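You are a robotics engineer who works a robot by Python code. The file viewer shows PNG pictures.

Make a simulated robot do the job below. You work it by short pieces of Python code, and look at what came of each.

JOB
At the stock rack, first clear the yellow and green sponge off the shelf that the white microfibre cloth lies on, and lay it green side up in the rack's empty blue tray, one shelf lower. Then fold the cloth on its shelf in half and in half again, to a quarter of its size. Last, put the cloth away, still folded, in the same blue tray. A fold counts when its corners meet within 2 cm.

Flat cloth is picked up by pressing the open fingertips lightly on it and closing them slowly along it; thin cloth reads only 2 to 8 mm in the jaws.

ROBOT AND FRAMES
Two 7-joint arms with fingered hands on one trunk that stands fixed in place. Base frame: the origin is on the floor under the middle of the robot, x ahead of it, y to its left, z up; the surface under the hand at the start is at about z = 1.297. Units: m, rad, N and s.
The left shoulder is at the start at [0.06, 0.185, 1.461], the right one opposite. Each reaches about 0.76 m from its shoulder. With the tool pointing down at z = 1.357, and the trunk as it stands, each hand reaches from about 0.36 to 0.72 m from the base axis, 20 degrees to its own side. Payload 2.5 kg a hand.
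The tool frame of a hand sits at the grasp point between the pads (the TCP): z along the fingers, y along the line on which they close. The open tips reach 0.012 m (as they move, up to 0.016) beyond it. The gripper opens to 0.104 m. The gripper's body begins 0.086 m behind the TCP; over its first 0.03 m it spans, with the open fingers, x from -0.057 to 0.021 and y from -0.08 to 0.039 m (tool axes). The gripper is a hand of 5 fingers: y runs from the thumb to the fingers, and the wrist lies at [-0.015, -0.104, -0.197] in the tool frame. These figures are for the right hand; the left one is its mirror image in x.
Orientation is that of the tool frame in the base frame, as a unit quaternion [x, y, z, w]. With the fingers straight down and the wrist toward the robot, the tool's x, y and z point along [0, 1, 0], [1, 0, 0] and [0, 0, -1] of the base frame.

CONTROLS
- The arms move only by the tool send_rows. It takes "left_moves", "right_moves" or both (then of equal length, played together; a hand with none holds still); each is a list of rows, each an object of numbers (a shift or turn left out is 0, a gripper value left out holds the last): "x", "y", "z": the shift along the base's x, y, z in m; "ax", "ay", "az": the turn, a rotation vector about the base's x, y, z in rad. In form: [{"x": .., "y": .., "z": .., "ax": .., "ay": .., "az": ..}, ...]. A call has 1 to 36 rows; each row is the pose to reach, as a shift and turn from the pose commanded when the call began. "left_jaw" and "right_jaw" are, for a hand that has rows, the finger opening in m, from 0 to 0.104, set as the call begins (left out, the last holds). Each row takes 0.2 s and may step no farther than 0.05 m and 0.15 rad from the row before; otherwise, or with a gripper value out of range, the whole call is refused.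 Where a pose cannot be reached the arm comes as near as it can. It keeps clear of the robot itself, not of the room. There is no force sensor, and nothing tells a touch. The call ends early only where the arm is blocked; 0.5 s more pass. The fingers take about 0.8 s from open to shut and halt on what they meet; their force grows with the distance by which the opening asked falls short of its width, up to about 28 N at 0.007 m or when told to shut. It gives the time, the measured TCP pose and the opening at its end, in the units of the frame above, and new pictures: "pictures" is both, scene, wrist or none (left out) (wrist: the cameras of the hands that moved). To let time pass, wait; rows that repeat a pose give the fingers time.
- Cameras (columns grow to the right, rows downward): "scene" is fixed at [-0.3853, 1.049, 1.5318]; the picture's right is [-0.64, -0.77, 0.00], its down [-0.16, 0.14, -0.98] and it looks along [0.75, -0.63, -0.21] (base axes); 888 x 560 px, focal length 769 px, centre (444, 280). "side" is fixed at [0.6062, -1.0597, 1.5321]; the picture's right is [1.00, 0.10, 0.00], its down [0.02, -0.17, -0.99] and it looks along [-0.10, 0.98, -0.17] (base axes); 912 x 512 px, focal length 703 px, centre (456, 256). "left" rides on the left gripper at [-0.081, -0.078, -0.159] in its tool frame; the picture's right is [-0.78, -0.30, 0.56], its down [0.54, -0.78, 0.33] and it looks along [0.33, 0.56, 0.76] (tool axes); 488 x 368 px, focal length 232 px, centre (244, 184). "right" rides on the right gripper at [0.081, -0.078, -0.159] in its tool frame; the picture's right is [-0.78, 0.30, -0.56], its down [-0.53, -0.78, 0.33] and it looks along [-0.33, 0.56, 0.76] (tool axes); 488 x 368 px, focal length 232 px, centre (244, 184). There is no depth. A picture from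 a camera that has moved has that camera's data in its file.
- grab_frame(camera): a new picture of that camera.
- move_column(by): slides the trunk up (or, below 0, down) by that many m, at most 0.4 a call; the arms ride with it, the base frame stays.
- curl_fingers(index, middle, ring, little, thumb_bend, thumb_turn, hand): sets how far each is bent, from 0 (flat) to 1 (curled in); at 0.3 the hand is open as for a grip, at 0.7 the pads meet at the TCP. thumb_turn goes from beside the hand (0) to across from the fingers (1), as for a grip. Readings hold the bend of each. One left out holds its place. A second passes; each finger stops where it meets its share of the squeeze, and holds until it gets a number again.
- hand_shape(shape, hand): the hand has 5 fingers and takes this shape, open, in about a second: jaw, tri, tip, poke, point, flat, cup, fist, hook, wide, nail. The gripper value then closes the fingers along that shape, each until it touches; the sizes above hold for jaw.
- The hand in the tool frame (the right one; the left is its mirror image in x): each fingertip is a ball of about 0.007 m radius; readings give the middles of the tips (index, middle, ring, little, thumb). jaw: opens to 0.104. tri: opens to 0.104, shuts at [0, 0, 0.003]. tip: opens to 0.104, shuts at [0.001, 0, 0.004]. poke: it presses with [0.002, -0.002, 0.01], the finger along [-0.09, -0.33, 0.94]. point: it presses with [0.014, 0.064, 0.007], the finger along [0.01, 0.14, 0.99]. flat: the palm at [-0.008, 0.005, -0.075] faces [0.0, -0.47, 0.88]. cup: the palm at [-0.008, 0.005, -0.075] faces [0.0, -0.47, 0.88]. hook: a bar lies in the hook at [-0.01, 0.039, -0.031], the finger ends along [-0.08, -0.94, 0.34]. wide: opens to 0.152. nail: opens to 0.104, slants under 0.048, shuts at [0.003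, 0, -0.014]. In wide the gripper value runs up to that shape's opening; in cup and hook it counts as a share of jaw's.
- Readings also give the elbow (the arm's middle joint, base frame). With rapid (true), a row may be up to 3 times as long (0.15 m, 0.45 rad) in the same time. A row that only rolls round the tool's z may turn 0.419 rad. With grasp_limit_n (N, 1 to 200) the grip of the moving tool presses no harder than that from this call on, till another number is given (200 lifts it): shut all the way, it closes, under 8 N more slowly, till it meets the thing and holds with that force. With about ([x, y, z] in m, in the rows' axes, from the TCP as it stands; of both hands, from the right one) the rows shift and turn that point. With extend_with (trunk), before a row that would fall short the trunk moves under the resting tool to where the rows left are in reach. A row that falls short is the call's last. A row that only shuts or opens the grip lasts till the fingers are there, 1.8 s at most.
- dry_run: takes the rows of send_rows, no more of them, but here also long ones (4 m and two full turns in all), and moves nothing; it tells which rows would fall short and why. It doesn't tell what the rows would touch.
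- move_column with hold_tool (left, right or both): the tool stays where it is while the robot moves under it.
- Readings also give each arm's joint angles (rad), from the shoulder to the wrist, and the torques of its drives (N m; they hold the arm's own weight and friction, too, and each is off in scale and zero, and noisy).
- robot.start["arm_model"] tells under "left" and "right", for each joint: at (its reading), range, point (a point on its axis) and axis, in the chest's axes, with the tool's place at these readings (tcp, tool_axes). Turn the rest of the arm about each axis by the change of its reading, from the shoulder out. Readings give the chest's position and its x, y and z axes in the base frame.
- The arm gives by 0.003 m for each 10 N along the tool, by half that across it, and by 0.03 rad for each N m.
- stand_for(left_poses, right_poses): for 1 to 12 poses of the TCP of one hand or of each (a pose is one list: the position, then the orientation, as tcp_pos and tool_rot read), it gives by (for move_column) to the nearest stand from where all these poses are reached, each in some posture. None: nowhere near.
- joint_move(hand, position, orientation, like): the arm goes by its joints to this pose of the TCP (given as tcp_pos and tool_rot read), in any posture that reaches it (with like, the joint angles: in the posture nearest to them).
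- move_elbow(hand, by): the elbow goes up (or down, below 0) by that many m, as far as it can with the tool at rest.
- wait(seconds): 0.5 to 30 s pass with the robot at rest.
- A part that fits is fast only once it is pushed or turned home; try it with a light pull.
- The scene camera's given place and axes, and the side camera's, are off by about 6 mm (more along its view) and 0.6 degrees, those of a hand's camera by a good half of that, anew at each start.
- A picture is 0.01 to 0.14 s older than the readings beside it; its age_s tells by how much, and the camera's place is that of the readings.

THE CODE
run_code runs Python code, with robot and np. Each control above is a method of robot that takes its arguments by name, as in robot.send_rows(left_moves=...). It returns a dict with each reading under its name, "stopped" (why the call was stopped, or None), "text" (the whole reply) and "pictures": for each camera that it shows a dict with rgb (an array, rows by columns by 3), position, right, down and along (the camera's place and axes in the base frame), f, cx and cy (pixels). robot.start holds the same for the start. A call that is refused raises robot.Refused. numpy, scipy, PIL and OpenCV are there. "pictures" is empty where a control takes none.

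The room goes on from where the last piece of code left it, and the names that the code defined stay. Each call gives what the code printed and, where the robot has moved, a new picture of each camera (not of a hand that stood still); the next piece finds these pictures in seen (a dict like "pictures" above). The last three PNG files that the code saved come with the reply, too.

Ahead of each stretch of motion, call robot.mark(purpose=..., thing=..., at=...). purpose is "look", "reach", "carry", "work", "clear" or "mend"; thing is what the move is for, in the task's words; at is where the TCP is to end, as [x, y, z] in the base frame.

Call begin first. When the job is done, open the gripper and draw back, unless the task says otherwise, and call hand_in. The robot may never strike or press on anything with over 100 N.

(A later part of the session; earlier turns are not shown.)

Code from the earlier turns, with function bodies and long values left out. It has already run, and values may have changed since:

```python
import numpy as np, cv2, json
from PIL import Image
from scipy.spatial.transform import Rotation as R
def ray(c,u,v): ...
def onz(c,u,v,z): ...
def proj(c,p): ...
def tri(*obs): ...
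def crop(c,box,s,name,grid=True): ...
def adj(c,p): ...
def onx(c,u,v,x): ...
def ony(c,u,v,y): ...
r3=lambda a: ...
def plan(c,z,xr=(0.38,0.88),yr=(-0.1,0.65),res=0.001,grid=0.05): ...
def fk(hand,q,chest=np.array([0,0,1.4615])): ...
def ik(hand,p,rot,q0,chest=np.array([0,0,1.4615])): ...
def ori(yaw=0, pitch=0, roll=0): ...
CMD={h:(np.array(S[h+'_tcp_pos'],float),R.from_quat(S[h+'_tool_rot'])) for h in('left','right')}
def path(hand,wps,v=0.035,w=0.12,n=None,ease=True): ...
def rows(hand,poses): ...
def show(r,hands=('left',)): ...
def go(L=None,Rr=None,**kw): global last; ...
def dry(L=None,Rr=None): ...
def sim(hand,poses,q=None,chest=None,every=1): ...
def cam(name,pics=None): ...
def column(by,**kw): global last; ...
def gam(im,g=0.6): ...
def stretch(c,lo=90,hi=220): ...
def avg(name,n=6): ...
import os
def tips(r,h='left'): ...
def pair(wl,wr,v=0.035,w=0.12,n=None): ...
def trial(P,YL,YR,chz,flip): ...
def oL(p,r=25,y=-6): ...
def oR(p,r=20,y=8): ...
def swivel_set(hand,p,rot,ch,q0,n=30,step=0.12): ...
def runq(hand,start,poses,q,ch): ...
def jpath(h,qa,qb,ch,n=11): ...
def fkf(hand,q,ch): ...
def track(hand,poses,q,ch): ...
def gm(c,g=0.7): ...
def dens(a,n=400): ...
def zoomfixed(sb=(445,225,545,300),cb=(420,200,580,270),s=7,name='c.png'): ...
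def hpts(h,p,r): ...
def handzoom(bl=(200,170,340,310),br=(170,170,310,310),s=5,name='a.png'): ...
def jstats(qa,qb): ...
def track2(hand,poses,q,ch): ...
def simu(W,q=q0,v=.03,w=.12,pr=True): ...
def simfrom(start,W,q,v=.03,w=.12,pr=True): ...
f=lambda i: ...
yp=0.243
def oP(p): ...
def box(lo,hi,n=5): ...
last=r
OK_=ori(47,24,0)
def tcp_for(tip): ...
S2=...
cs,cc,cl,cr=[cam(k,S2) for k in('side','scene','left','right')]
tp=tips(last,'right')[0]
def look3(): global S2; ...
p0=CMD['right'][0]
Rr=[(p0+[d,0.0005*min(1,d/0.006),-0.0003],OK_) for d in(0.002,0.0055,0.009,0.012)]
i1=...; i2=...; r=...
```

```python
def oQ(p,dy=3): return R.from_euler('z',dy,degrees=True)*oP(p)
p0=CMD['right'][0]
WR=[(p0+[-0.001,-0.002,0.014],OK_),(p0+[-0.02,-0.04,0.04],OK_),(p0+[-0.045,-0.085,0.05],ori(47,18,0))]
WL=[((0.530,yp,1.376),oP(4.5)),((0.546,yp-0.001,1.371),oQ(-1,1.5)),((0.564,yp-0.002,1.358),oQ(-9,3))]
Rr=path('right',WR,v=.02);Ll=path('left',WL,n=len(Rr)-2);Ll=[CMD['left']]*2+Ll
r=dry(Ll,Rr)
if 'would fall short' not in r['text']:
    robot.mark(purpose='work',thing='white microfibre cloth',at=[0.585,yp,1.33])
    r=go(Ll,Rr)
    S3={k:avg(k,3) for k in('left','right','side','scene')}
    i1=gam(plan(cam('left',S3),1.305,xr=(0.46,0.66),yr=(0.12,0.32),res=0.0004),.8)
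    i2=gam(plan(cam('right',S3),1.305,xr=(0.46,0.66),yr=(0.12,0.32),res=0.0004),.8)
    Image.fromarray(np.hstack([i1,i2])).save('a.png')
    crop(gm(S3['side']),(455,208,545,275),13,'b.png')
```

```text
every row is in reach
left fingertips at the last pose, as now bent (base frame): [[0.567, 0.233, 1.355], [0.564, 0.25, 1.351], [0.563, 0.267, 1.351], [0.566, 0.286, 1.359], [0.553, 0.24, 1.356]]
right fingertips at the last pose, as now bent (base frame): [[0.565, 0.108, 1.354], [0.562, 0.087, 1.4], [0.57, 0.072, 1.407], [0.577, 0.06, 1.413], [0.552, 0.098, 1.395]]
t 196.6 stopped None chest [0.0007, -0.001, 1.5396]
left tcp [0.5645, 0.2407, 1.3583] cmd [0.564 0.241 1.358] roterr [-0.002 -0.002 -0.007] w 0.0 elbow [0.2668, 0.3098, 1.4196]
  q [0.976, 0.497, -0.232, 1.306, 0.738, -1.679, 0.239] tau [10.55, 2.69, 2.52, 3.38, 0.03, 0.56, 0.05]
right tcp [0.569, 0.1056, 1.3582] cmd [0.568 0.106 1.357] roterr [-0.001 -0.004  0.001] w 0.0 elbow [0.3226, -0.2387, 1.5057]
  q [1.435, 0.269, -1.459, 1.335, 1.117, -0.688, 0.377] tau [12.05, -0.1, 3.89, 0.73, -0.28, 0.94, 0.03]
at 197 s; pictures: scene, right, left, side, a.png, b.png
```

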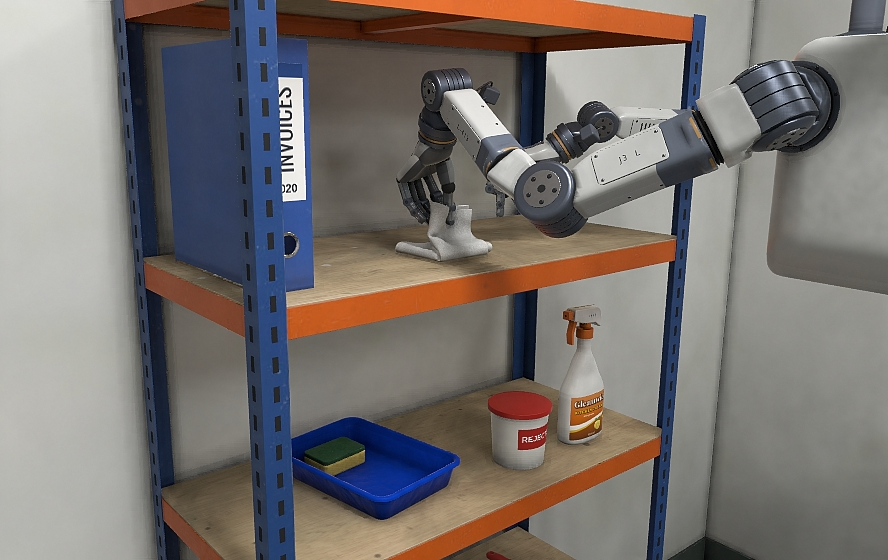

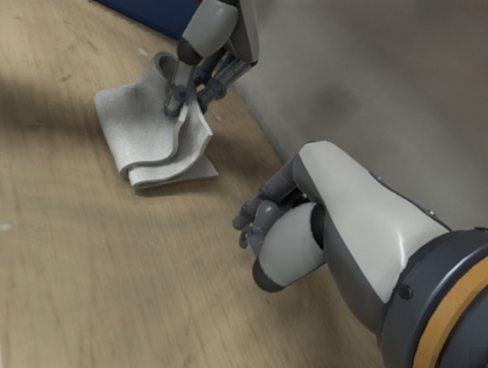

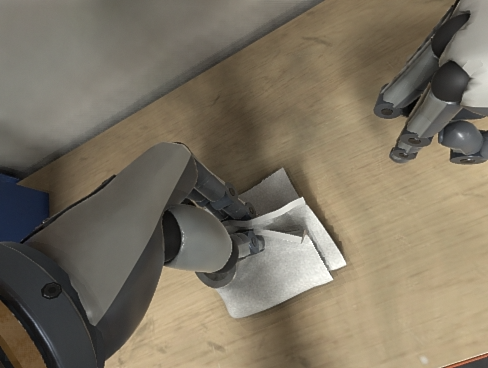

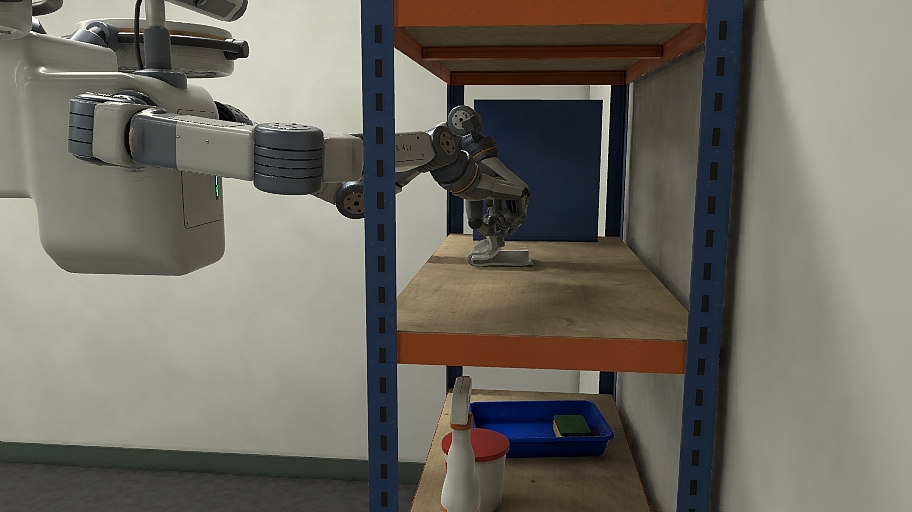

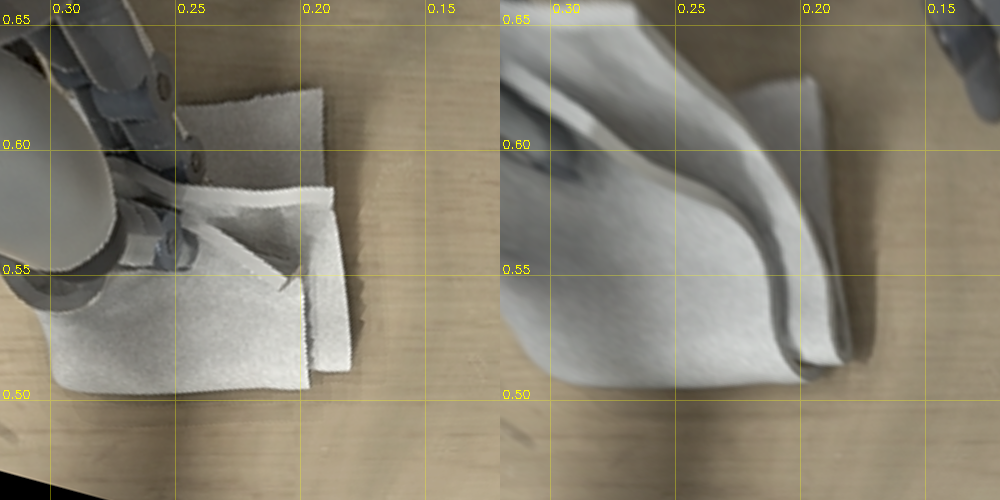

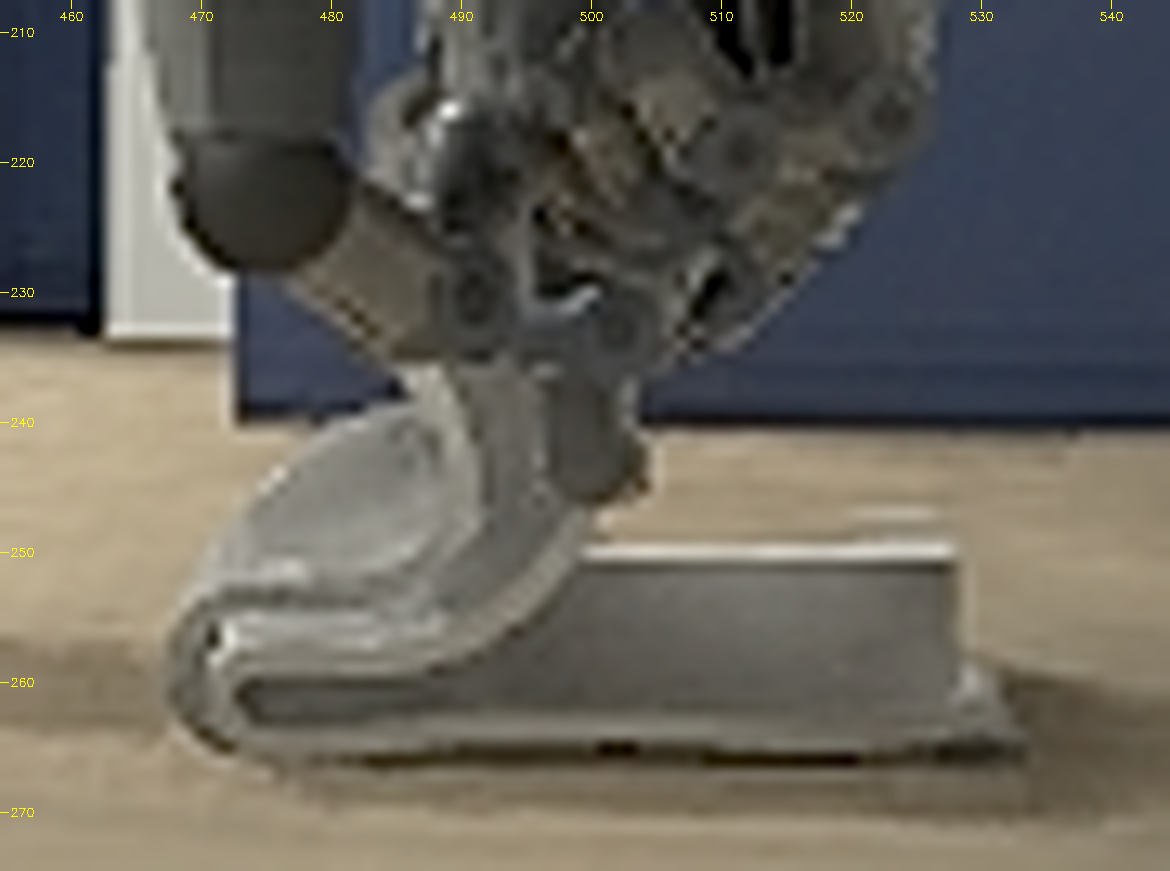

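```python
WL=[((0.581,0.241,1.347),oQ(-15,3)),((0.593,0.241,1.336),oQ(-19,3))]
Ll=path('left',WL,v=.008,w=.06)
Rr=path('right',[((0.525,0.08,1.378),ori(47,12,0))],n=len(Ll))
r=dry(Ll,Rr)
def look4(bl=(200,150,370,320),br=(100,40,270,210),bs=(460,220,550,275)):
    global S4
    S4={k:avg(k,3) for k in('left','right','side','scene')}
    crop(gm(S4['left']),bl,5,'t1.png');crop(gm(S4['right']),br,5,'t2.png')
    i1=np.array(Image.open('t1.png'));i2=np.array(Image.open('t2.png'));os.remove('t1.png');os.remove('t2.png')
    Image.fromarray(np.hstack([i1,i2])).save('a.png')
    crop(gm(S4['side']),bs,14,'b.png')
    crop(gm(S4['scene']),(385,205,505,275),10,'c.png')
if 'would fall short' not in r['text']:
    r=go(Ll,Rr);print(tips(r))
    look4()
```

```text
every row is in reach
left fingertips at the last pose, as now bent (base frame): [[0.595, 0.233, 1.333], [0.592, 0.25, 1.33], [0.59, 0.267, 1.329], [0.595, 0.286, 1.337], [0.58, 0.24, 1.336]]
right fingertips at the last pose, as now bent (base frame): [[0.524, 0.083, 1.375], [0.522, 0.064, 1.423], [0.531, 0.05, 1.43], [0.538, 0.038, 1.437], [0.513, 0.076, 1.417]]
t 198.3 stopped None chest [0.0007, -0.0011, 1.5396]
left tcp [0.5944, 0.2419, 1.337] cmd [0.593 0.241 1.336] roterr [-0.001 -0.    -0.001] w 0.0 elbow [0.3067, 0.2809, 1.4773]
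  q [1.243, 0.372, -0.337, 0.73, 0.684, -1.607, 0.093] tau [11.97, 0.7, 1.44, 3.74, 0.11, 0.39, 0.06]
right tcp [0.5253, 0.0793, 1.3781] cmd [0.525 0.08  1.378] roterr [-0.002 -0.003 -0.002] w 0.0 elbow [0.3204, -0.2616, 1.5248]
  q [1.503, 0.375, -1.443, 1.553, 1.157, -0.876, 0.463] tau [12.34, -0.99, 4.02, -0.08, -0.2, 0.86, -0.07]
[[0.596 0.234 1.333]
 [0.593 0.25  1.331]
 [0.592 0.268 1.331]
 [0.597 0.287 1.337]
 [0.581 0.241 1.337]]
at 198 s; pictures: scene, right, left, side, a.png, b.png, c.png
```

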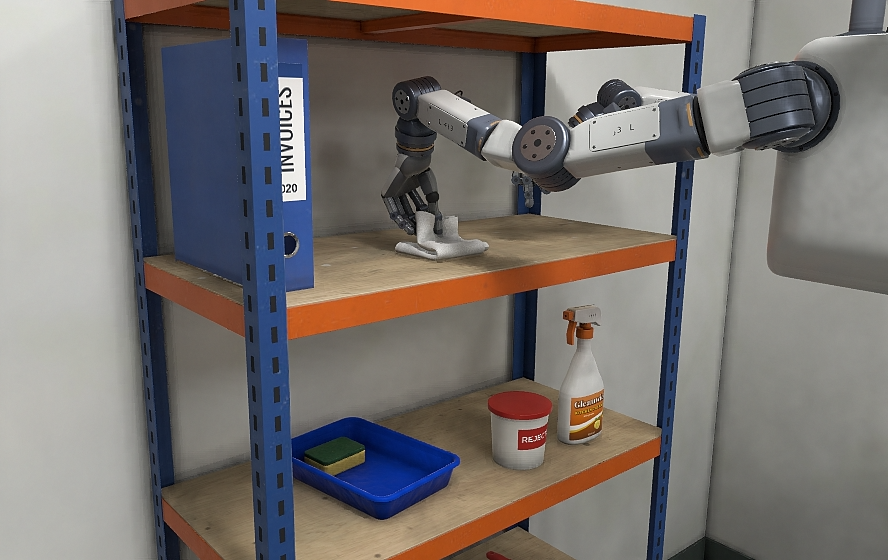

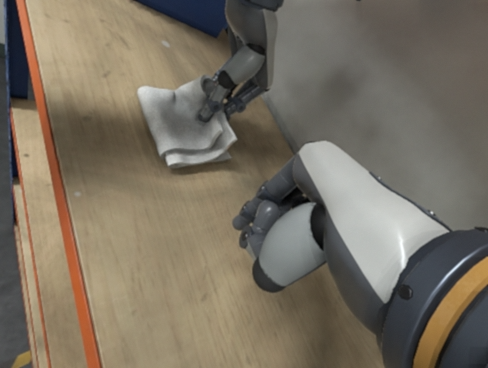

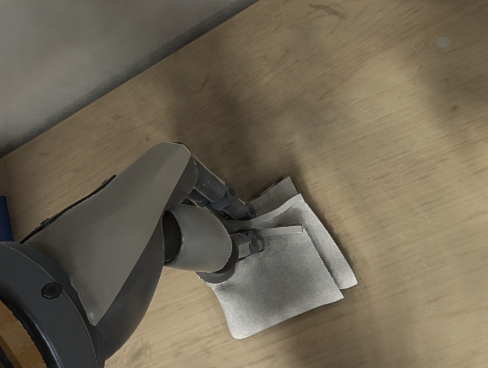

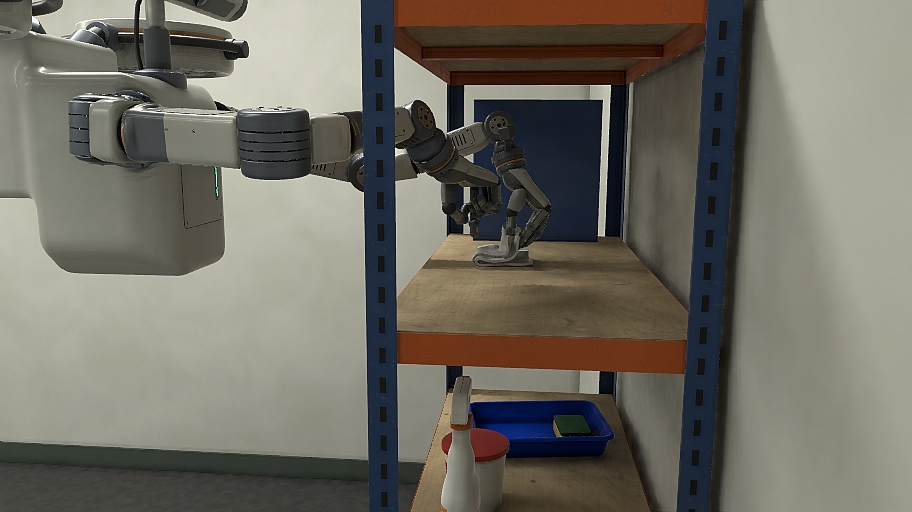

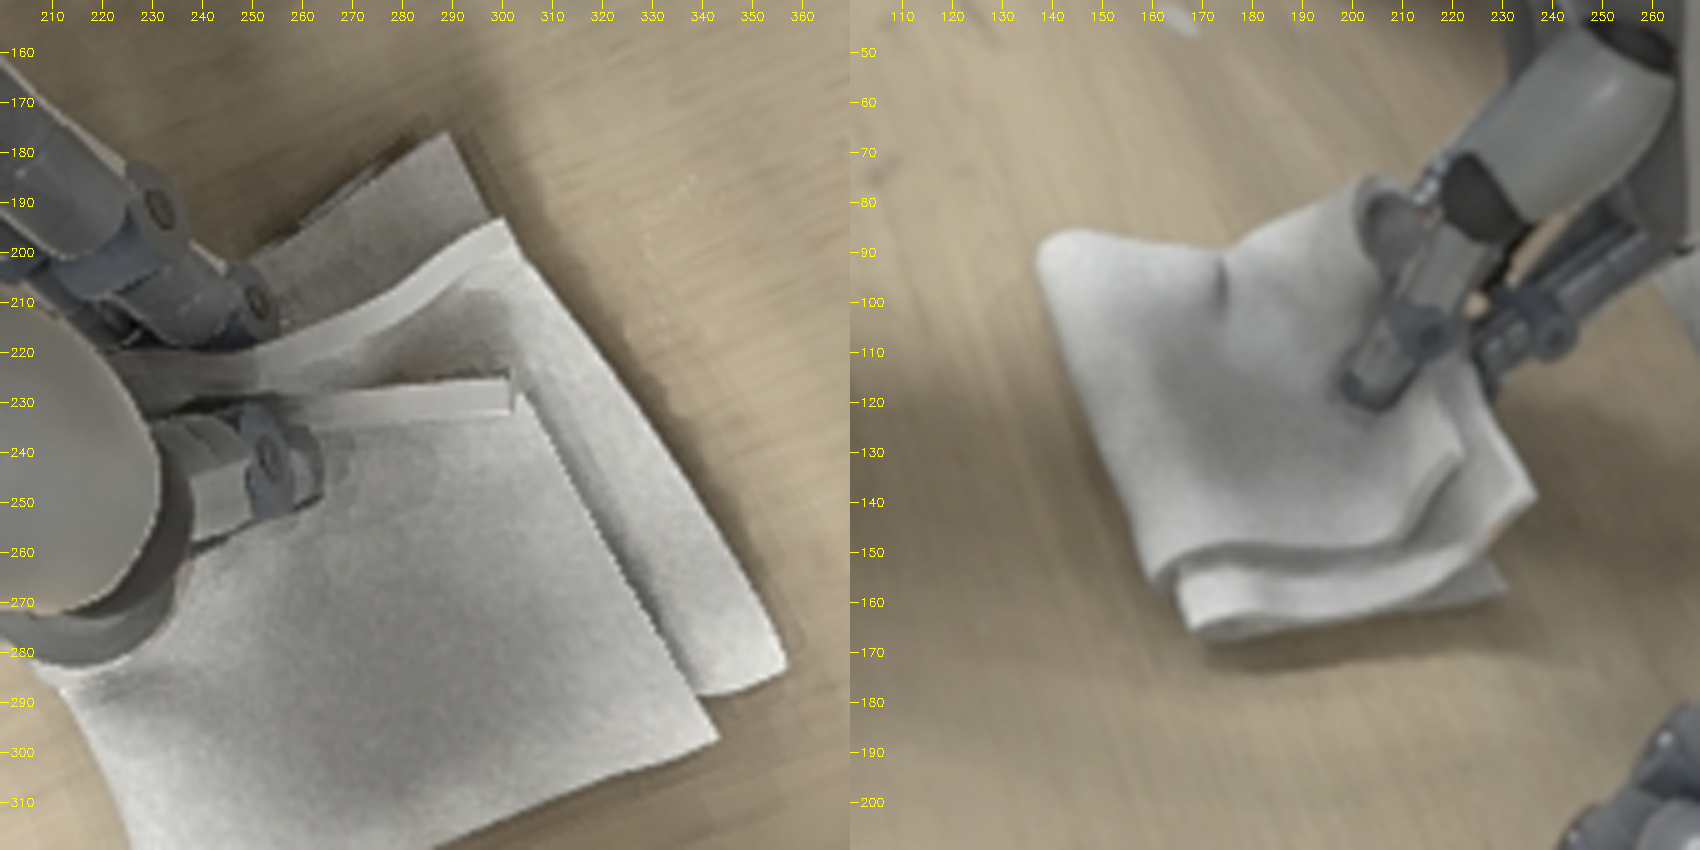

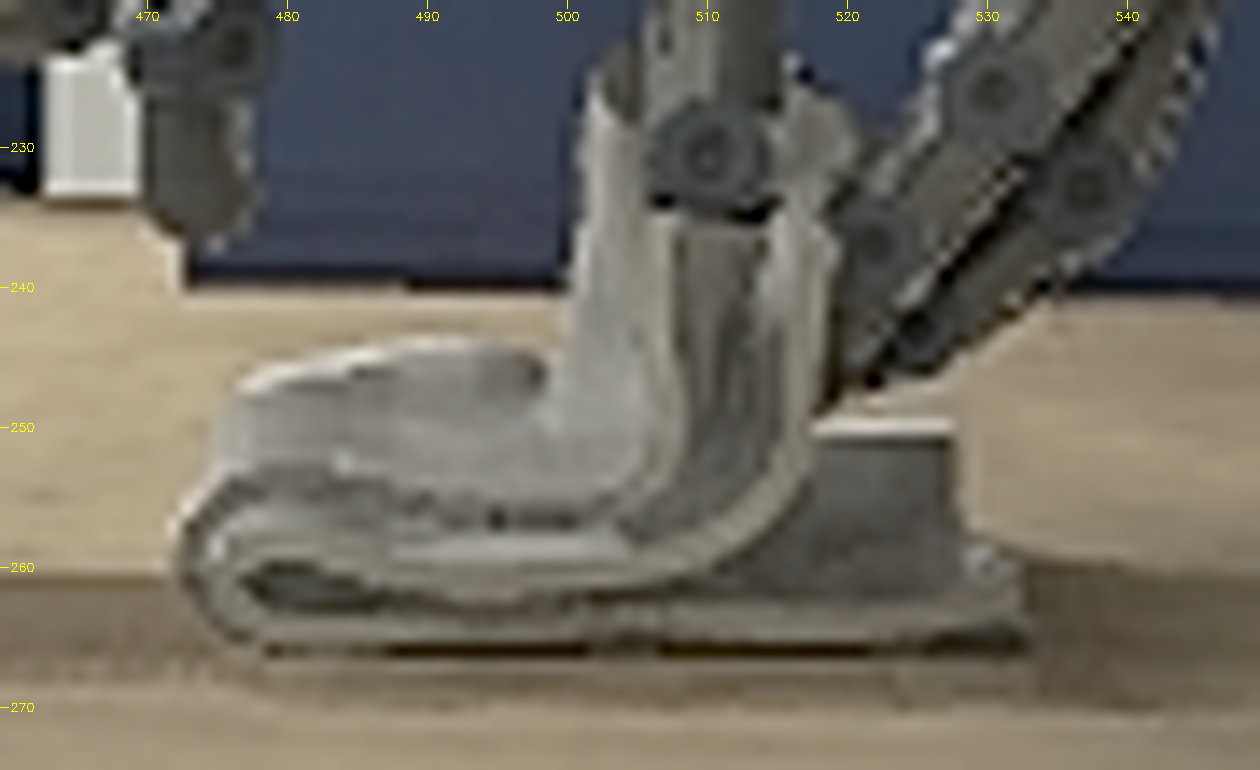

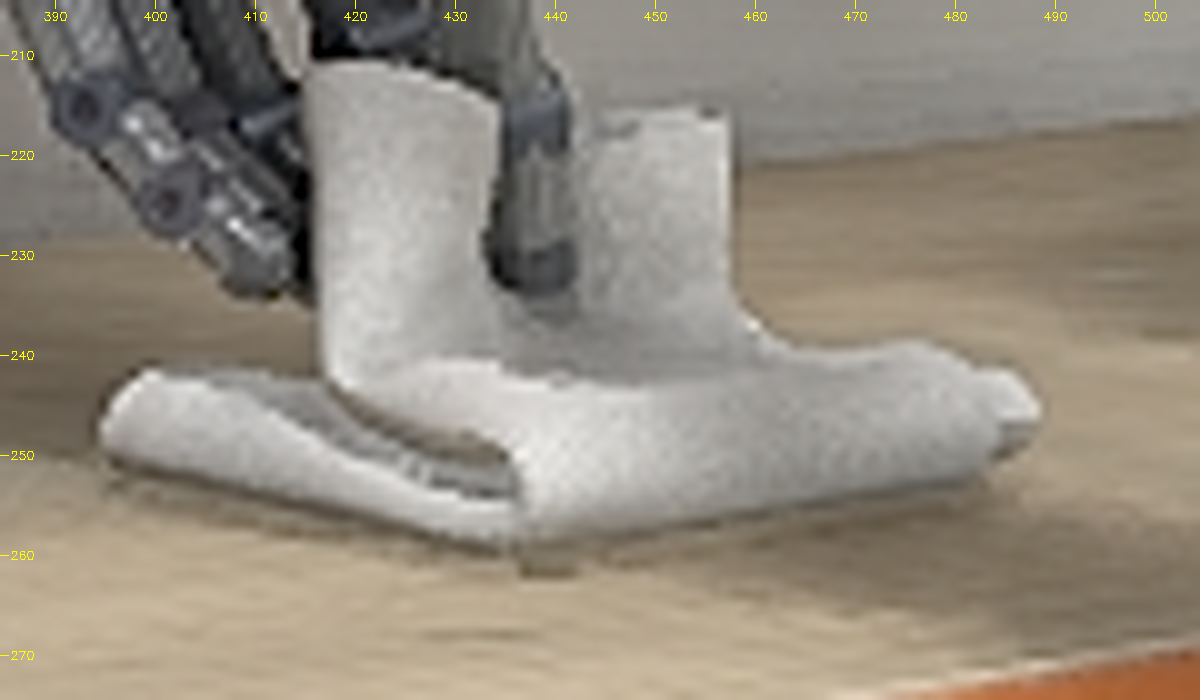

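```python
cs,cc,cl,cr=[cam(k,S4) for k in('side','scene','left','right')]
print('B1',tri((cs,506.5,235),(cc,457,216),(cl,301.3,228.5),(cr,221,130.5)))
print('B2',tri((cs,518,237.5),(cl,301.5,196),(cr,236,138.5)))
print('A2',tri((cs,531.5,262),(cl,288.7,176),(cr,230.5,157.5)))
print('outer crease',tri((cs,472.3,258),(cl,343,297),(cr,160,154)),'inner crease',tri((cs,475.3,260),(cl,356.5,282.5),(cr,167.5,165)))
outer=[(506.5,235),(506.8,242),(507.5,248),(506.5,253),(503,256),(497,256.7),(490,255.8),(484,254),(478,253.7),(474,255.5),(472.5,259),(473.5,263),(477,265.5),(490,265.7),(533,265.5)]
inner=[(518,237.5),(517,244),(516.5,250),(514,255.5),(508,259.5),(500,261),(492,261.3),(486,260),(480,258.3),(476.5,259.5),(476.3,262),(480,264),(490,264),(531.5,262.5)]
for nm,E_,y in(('outer',outer,0.199),('inner',inner,0.185)):
    Pp=np.array([ony(cs,u,v,y) for u,v in E_]);s=np.r_[0,np.cumsum(np.linalg.norm(np.diff(Pp,axis=0),axis=1))]
    print(nm);print(np.c_[Pp,s,Pp[:,0]+s])
```

```text
B1 (array([0.577, 0.201, 1.355]), [0.0011, 0.0007, 0.0006, 0.0002])
B2 (array([0.599, 0.191, 1.353]), [0.0013, 0.0011, 0.0015])
A2 (array([0.624, 0.191, 1.309]), [0.0012, 0.0008, 0.0015])
outer crease (array([0.516, 0.195, 1.312]), [0.0012, 0.0008, 0.0006]) inner crease (array([0.522, 0.181, 1.31 ]), [0.0019, 0.0011, 0.0015])
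outer
[[0.578 0.199 1.354 0.    0.578]
 [0.579 0.199 1.342 0.013 0.592]
 [0.58  0.199 1.331 0.024 0.604]
 [0.579 0.199 1.322 0.033 0.612]
 [0.572 0.199 1.316 0.042 0.614]
 [0.562 0.199 1.314 0.053 0.614]
 [0.549 0.199 1.316 0.065 0.614]
 [0.538 0.199 1.319 0.077 0.615]
 [0.527 0.199 1.319 0.088 0.615]
 [0.52  0.199 1.315 0.096 0.615]
 [0.517 0.199 1.309 0.103 0.62 ]
 [0.519 0.199 1.302 0.11  0.629]
 [0.526 0.199 1.297 0.118 0.644]
 [0.549 0.199 1.297 0.142 0.691]
 [0.627 0.199 1.3   0.22  0.847]]
inner
[[0.599 0.185 1.352 0.    0.599]
 [0.597 0.185 1.341 0.012 0.609]
 [0.597 0.185 1.33  0.023 0.619]
 [0.592 0.185 1.32  0.034 0.626]
 [0.582 0.185 1.312 0.047 0.629]
 [0.568 0.185 1.309 0.061 0.629]
 [0.553 0.185 1.308 0.076 0.629]
 [0.542 0.185 1.31  0.087 0.629]
 [0.532 0.185 1.313 0.098 0.629]
 [0.525 0.185 1.311 0.105 0.63 ]
 [0.525 0.185 1.306 0.109 0.634]
 [0.532 0.185 1.303 0.117 0.648]
 [0.55  0.185 1.303 0.135 0.685]
 [0.624 0.185 1.308 0.209 0.833]]
at 198 s; pictures: none, as the robot has not moved
```

```python
p,rr=CMD['left']
r=go([(p+[0,0,0.001],oQ(-18,3)),(p+[0,0,0.002],oQ(-17,3))],left_jaw=0.016,grasp_limit_n=200)
print(tips(r))
look4()
```

```text
t 199.2 stopped None chest [0.0007, -0.001, 1.5396]
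left tcp [0.5936, 0.2406, 1.3378] cmd [0.593 0.241 1.338] roterr [ 0.003 -0.001  0.001] w 0.0162 elbow [0.3004, 0.286, 1.4647]
  q [1.194, 0.391, -0.325, 0.829, 0.688, -1.609, 0.119] tau [12.82, 1.5, 1.67, 3.34, 0.19, 0.39, -0.02]
[[0.608 0.235 1.331]
 [0.607 0.251 1.326]
 [0.606 0.268 1.327]
 [0.609 0.284 1.335]
 [0.577 0.241 1.34 ]]
at 199 s; pictures: scene, left, side, a.png, b.png, c.png
```

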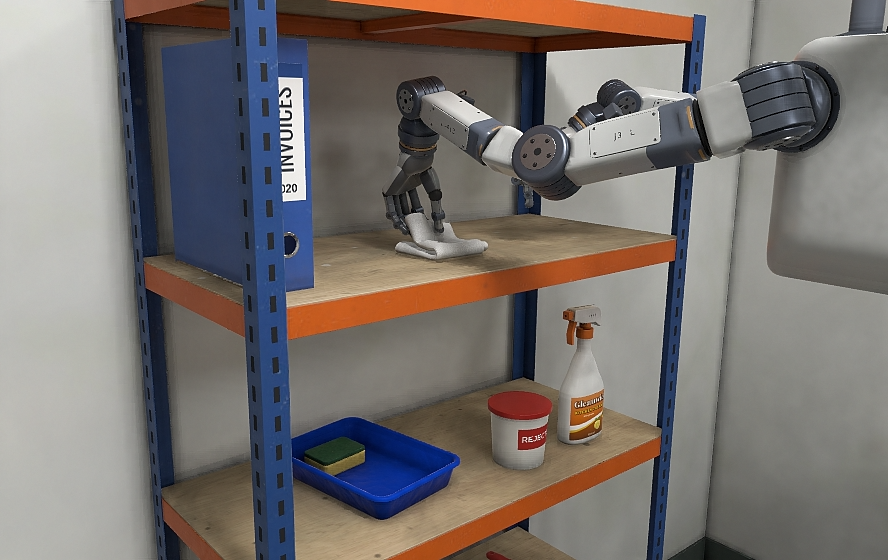

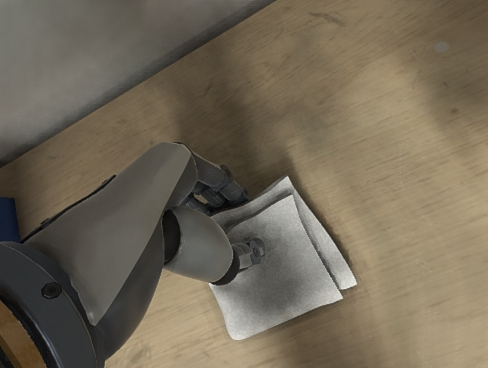

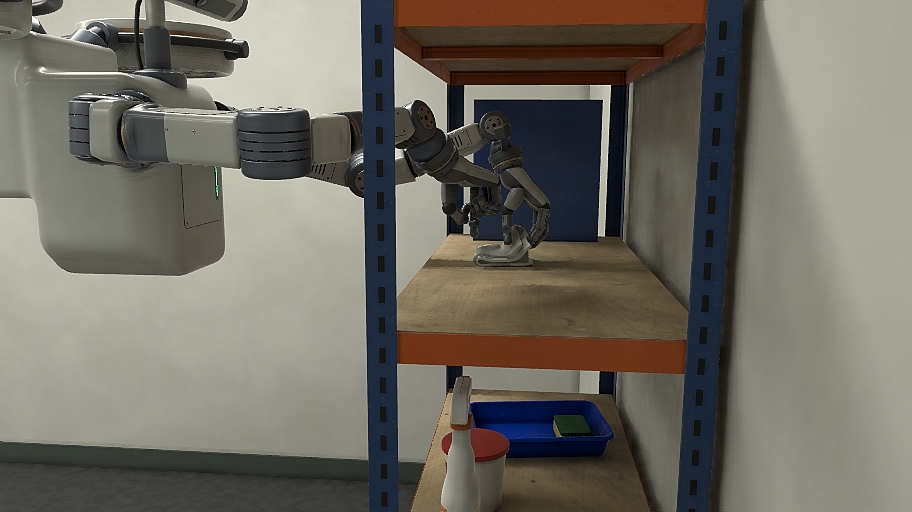

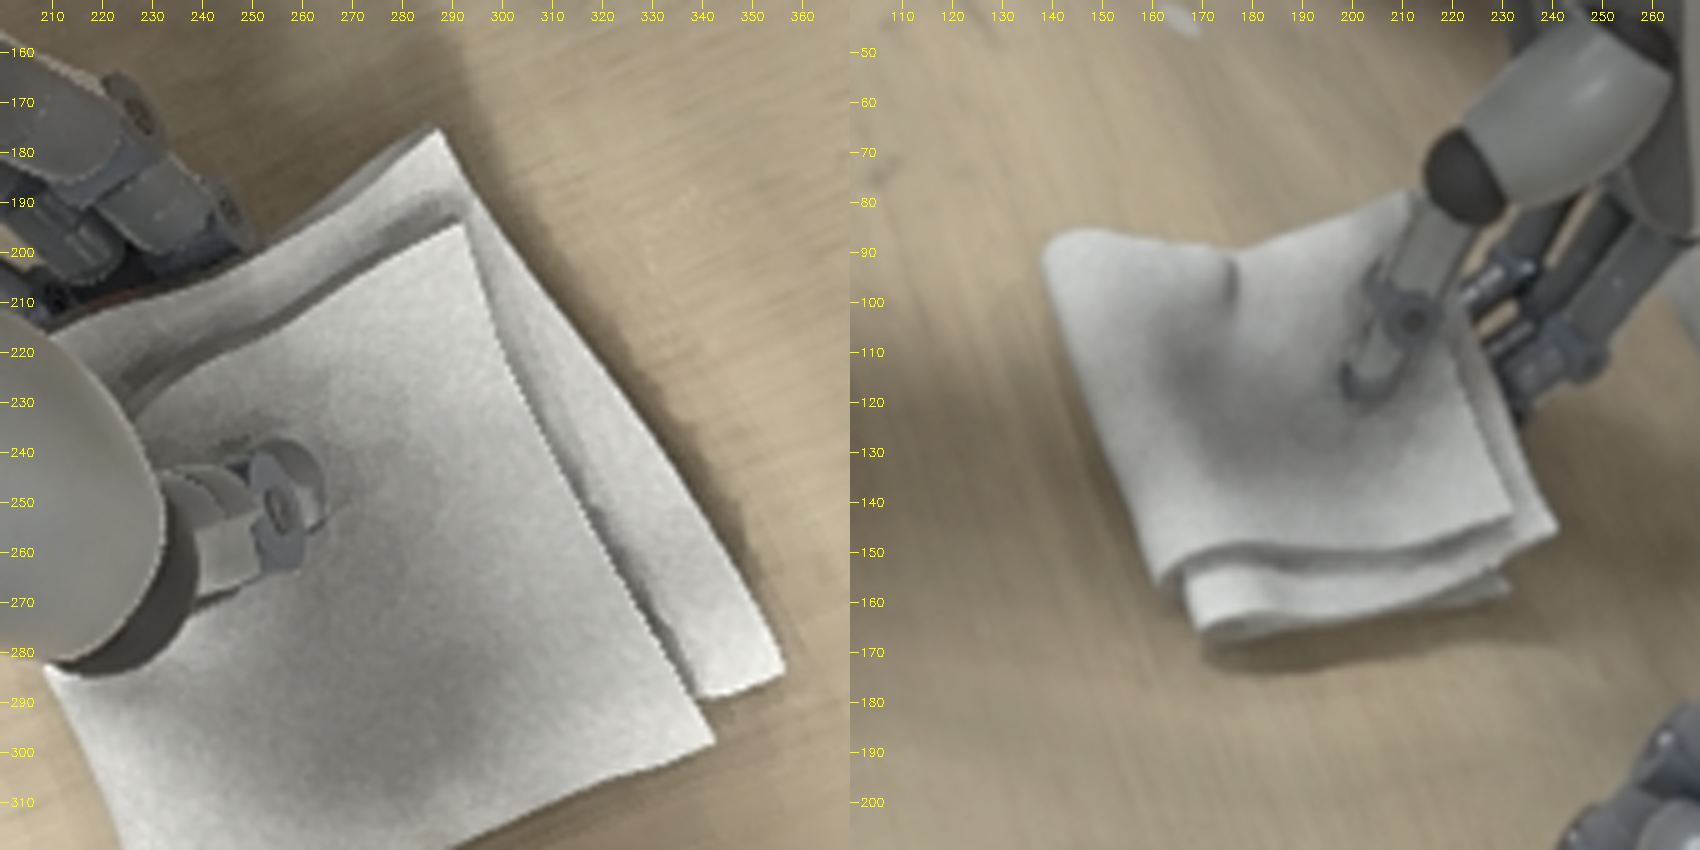

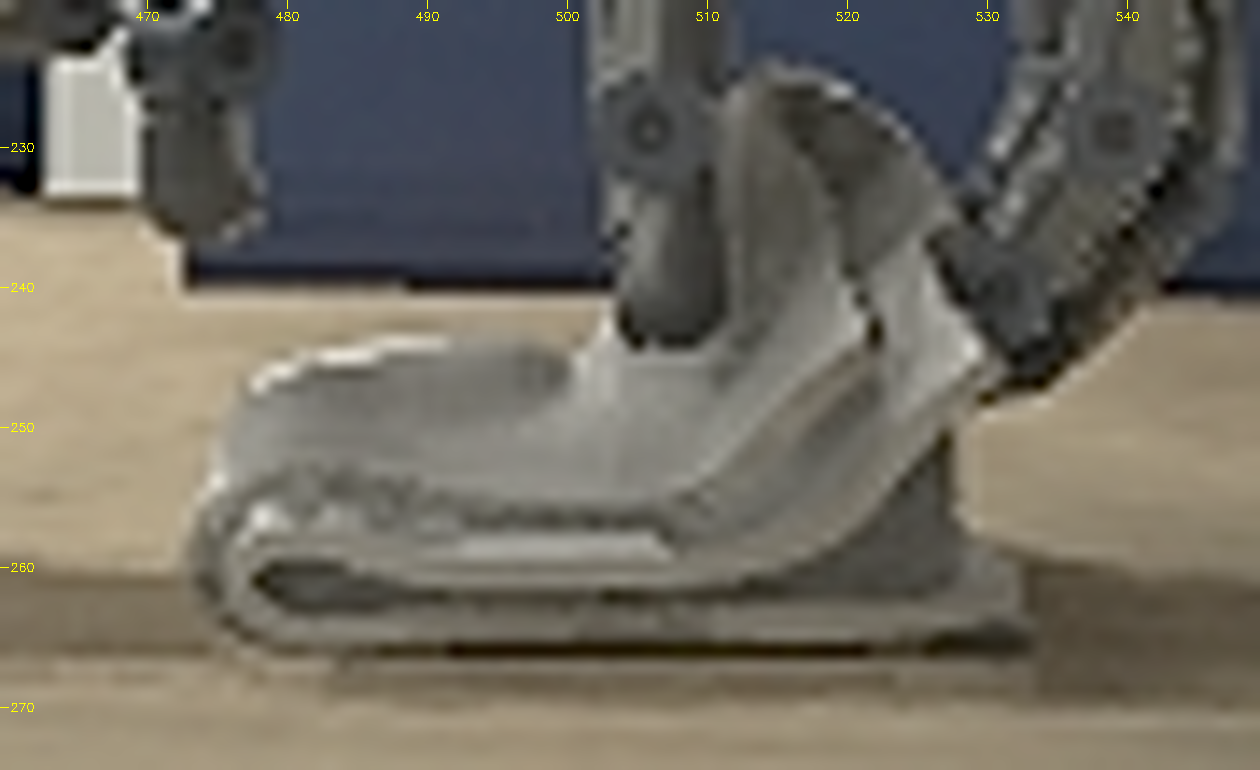

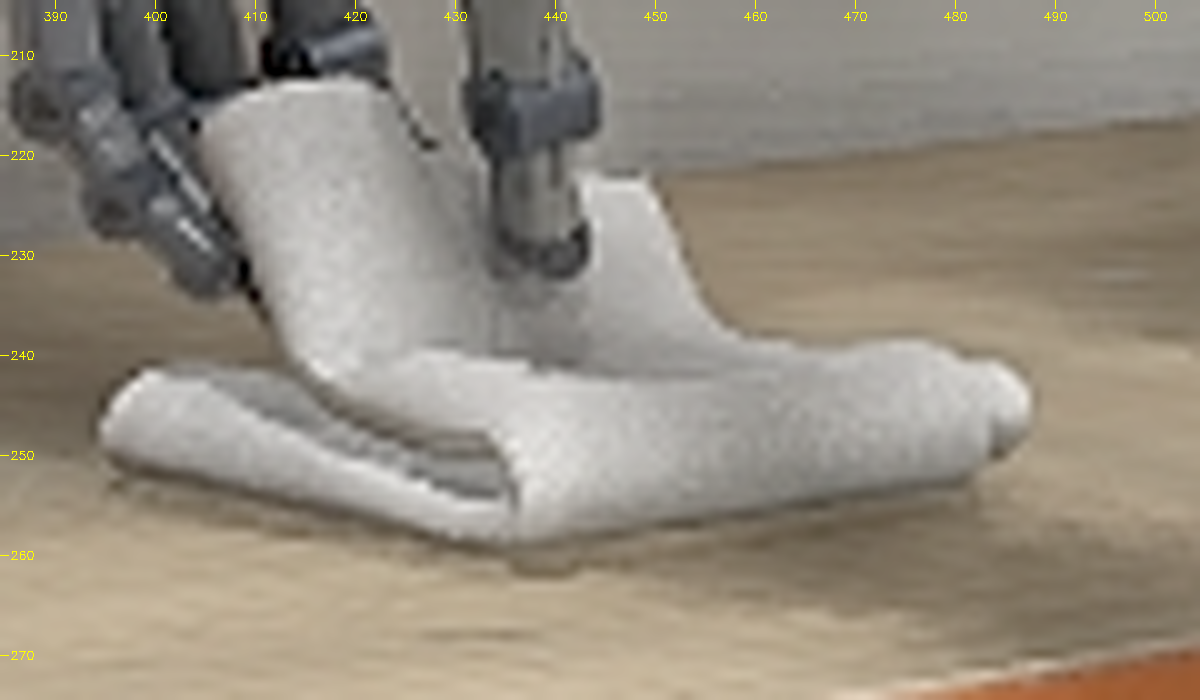

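```python
cs,cc,cl,cr=[cam(k,S4) for k in('side','scene','left','right')]
print('B1',tri((cs,521.3,242.7),(cc,449,222),(cl,292,194.5),(cr,231.7,142.5)))
print('B2',tri((cs,529.5,244.5),(cl,287.3,175.5),(cr,241,145)))
outer=[(521.8,243.5),(517,248),(513,253),(508,256.3),(497,256.5),(490,255.5)]
inner=[(530,245.5),(524,251),(519,257),(513,260.3),(505,261),(492,261)]
for nm,E_,y in(('outer',outer,0.199),('inner',inner,0.189)):
    Pp=np.array([ony(cs,u,v,y) for u,v in E_]);s=np.r_[0,np.cumsum(np.linalg.norm(np.diff(Pp,axis=0),axis=1))]
    print(nm);print(np.c_[Pp,s,Pp[:,0]+s])
```

```text
B1 (array([0.604, 0.196, 1.341]), [0.0013, 0.0008, 0.0013, 0.0007])
B2 (array([0.619, 0.193, 1.34 ]), [0.0006, 0.0009, 0.001])
outer
[[0.606 0.199 1.34  0.    0.606]
 [0.597 0.199 1.331 0.012 0.609]
 [0.59  0.199 1.322 0.024 0.614]
 [0.582 0.199 1.316 0.034 0.616]
 [0.562 0.199 1.315 0.054 0.616]
 [0.549 0.199 1.316 0.067 0.616]]
inner
[[0.621 0.189 1.338 0.    0.621]
 [0.61  0.189 1.328 0.015 0.625]
 [0.601 0.189 1.316 0.029 0.63 ]
 [0.591 0.189 1.31  0.041 0.632]
 [0.577 0.189 1.309 0.055 0.632]
 [0.553 0.189 1.308 0.079 0.632]]
at 199 s; pictures: none, as the robot has not moved
```

```python
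robot.mark(purpose='work',thing='white microfibre cloth',at=[0.599,0.242,1.340])
r=go([(np.array([0.593,0.241,1.338]),oQ(-17,3)),(np.array([0.5955,0.2415,1.339]),oQ(-16.5,3)),(np.array([0.598,0.242,1.3395]),oQ(-16,3))],left_jaw=0.0)
print(tips(r))
look4()
```

```text
t 200.7 stopped None chest [0.0007, -0.001, 1.5396]
left tcp [0.5979, 0.2416, 1.3394] cmd [0.598 0.242 1.339] roterr [0.002 0.002 0.001] w 0.0 elbow [0.3022, 0.2833, 1.468]
  q [1.211, 0.386, -0.326, 0.801, 0.684, -1.59, 0.105] tau [11.87, 1.19, 1.8, 3.88, 0.14, 0.34, 0.01]
[[0.602 0.233 1.336]
 [0.599 0.252 1.331]
 [0.595 0.269 1.332]
 [0.6   0.285 1.34 ]
 [0.588 0.24  1.336]]
at 202 s; pictures: scene, left, side, a.png, b.png, c.png
```

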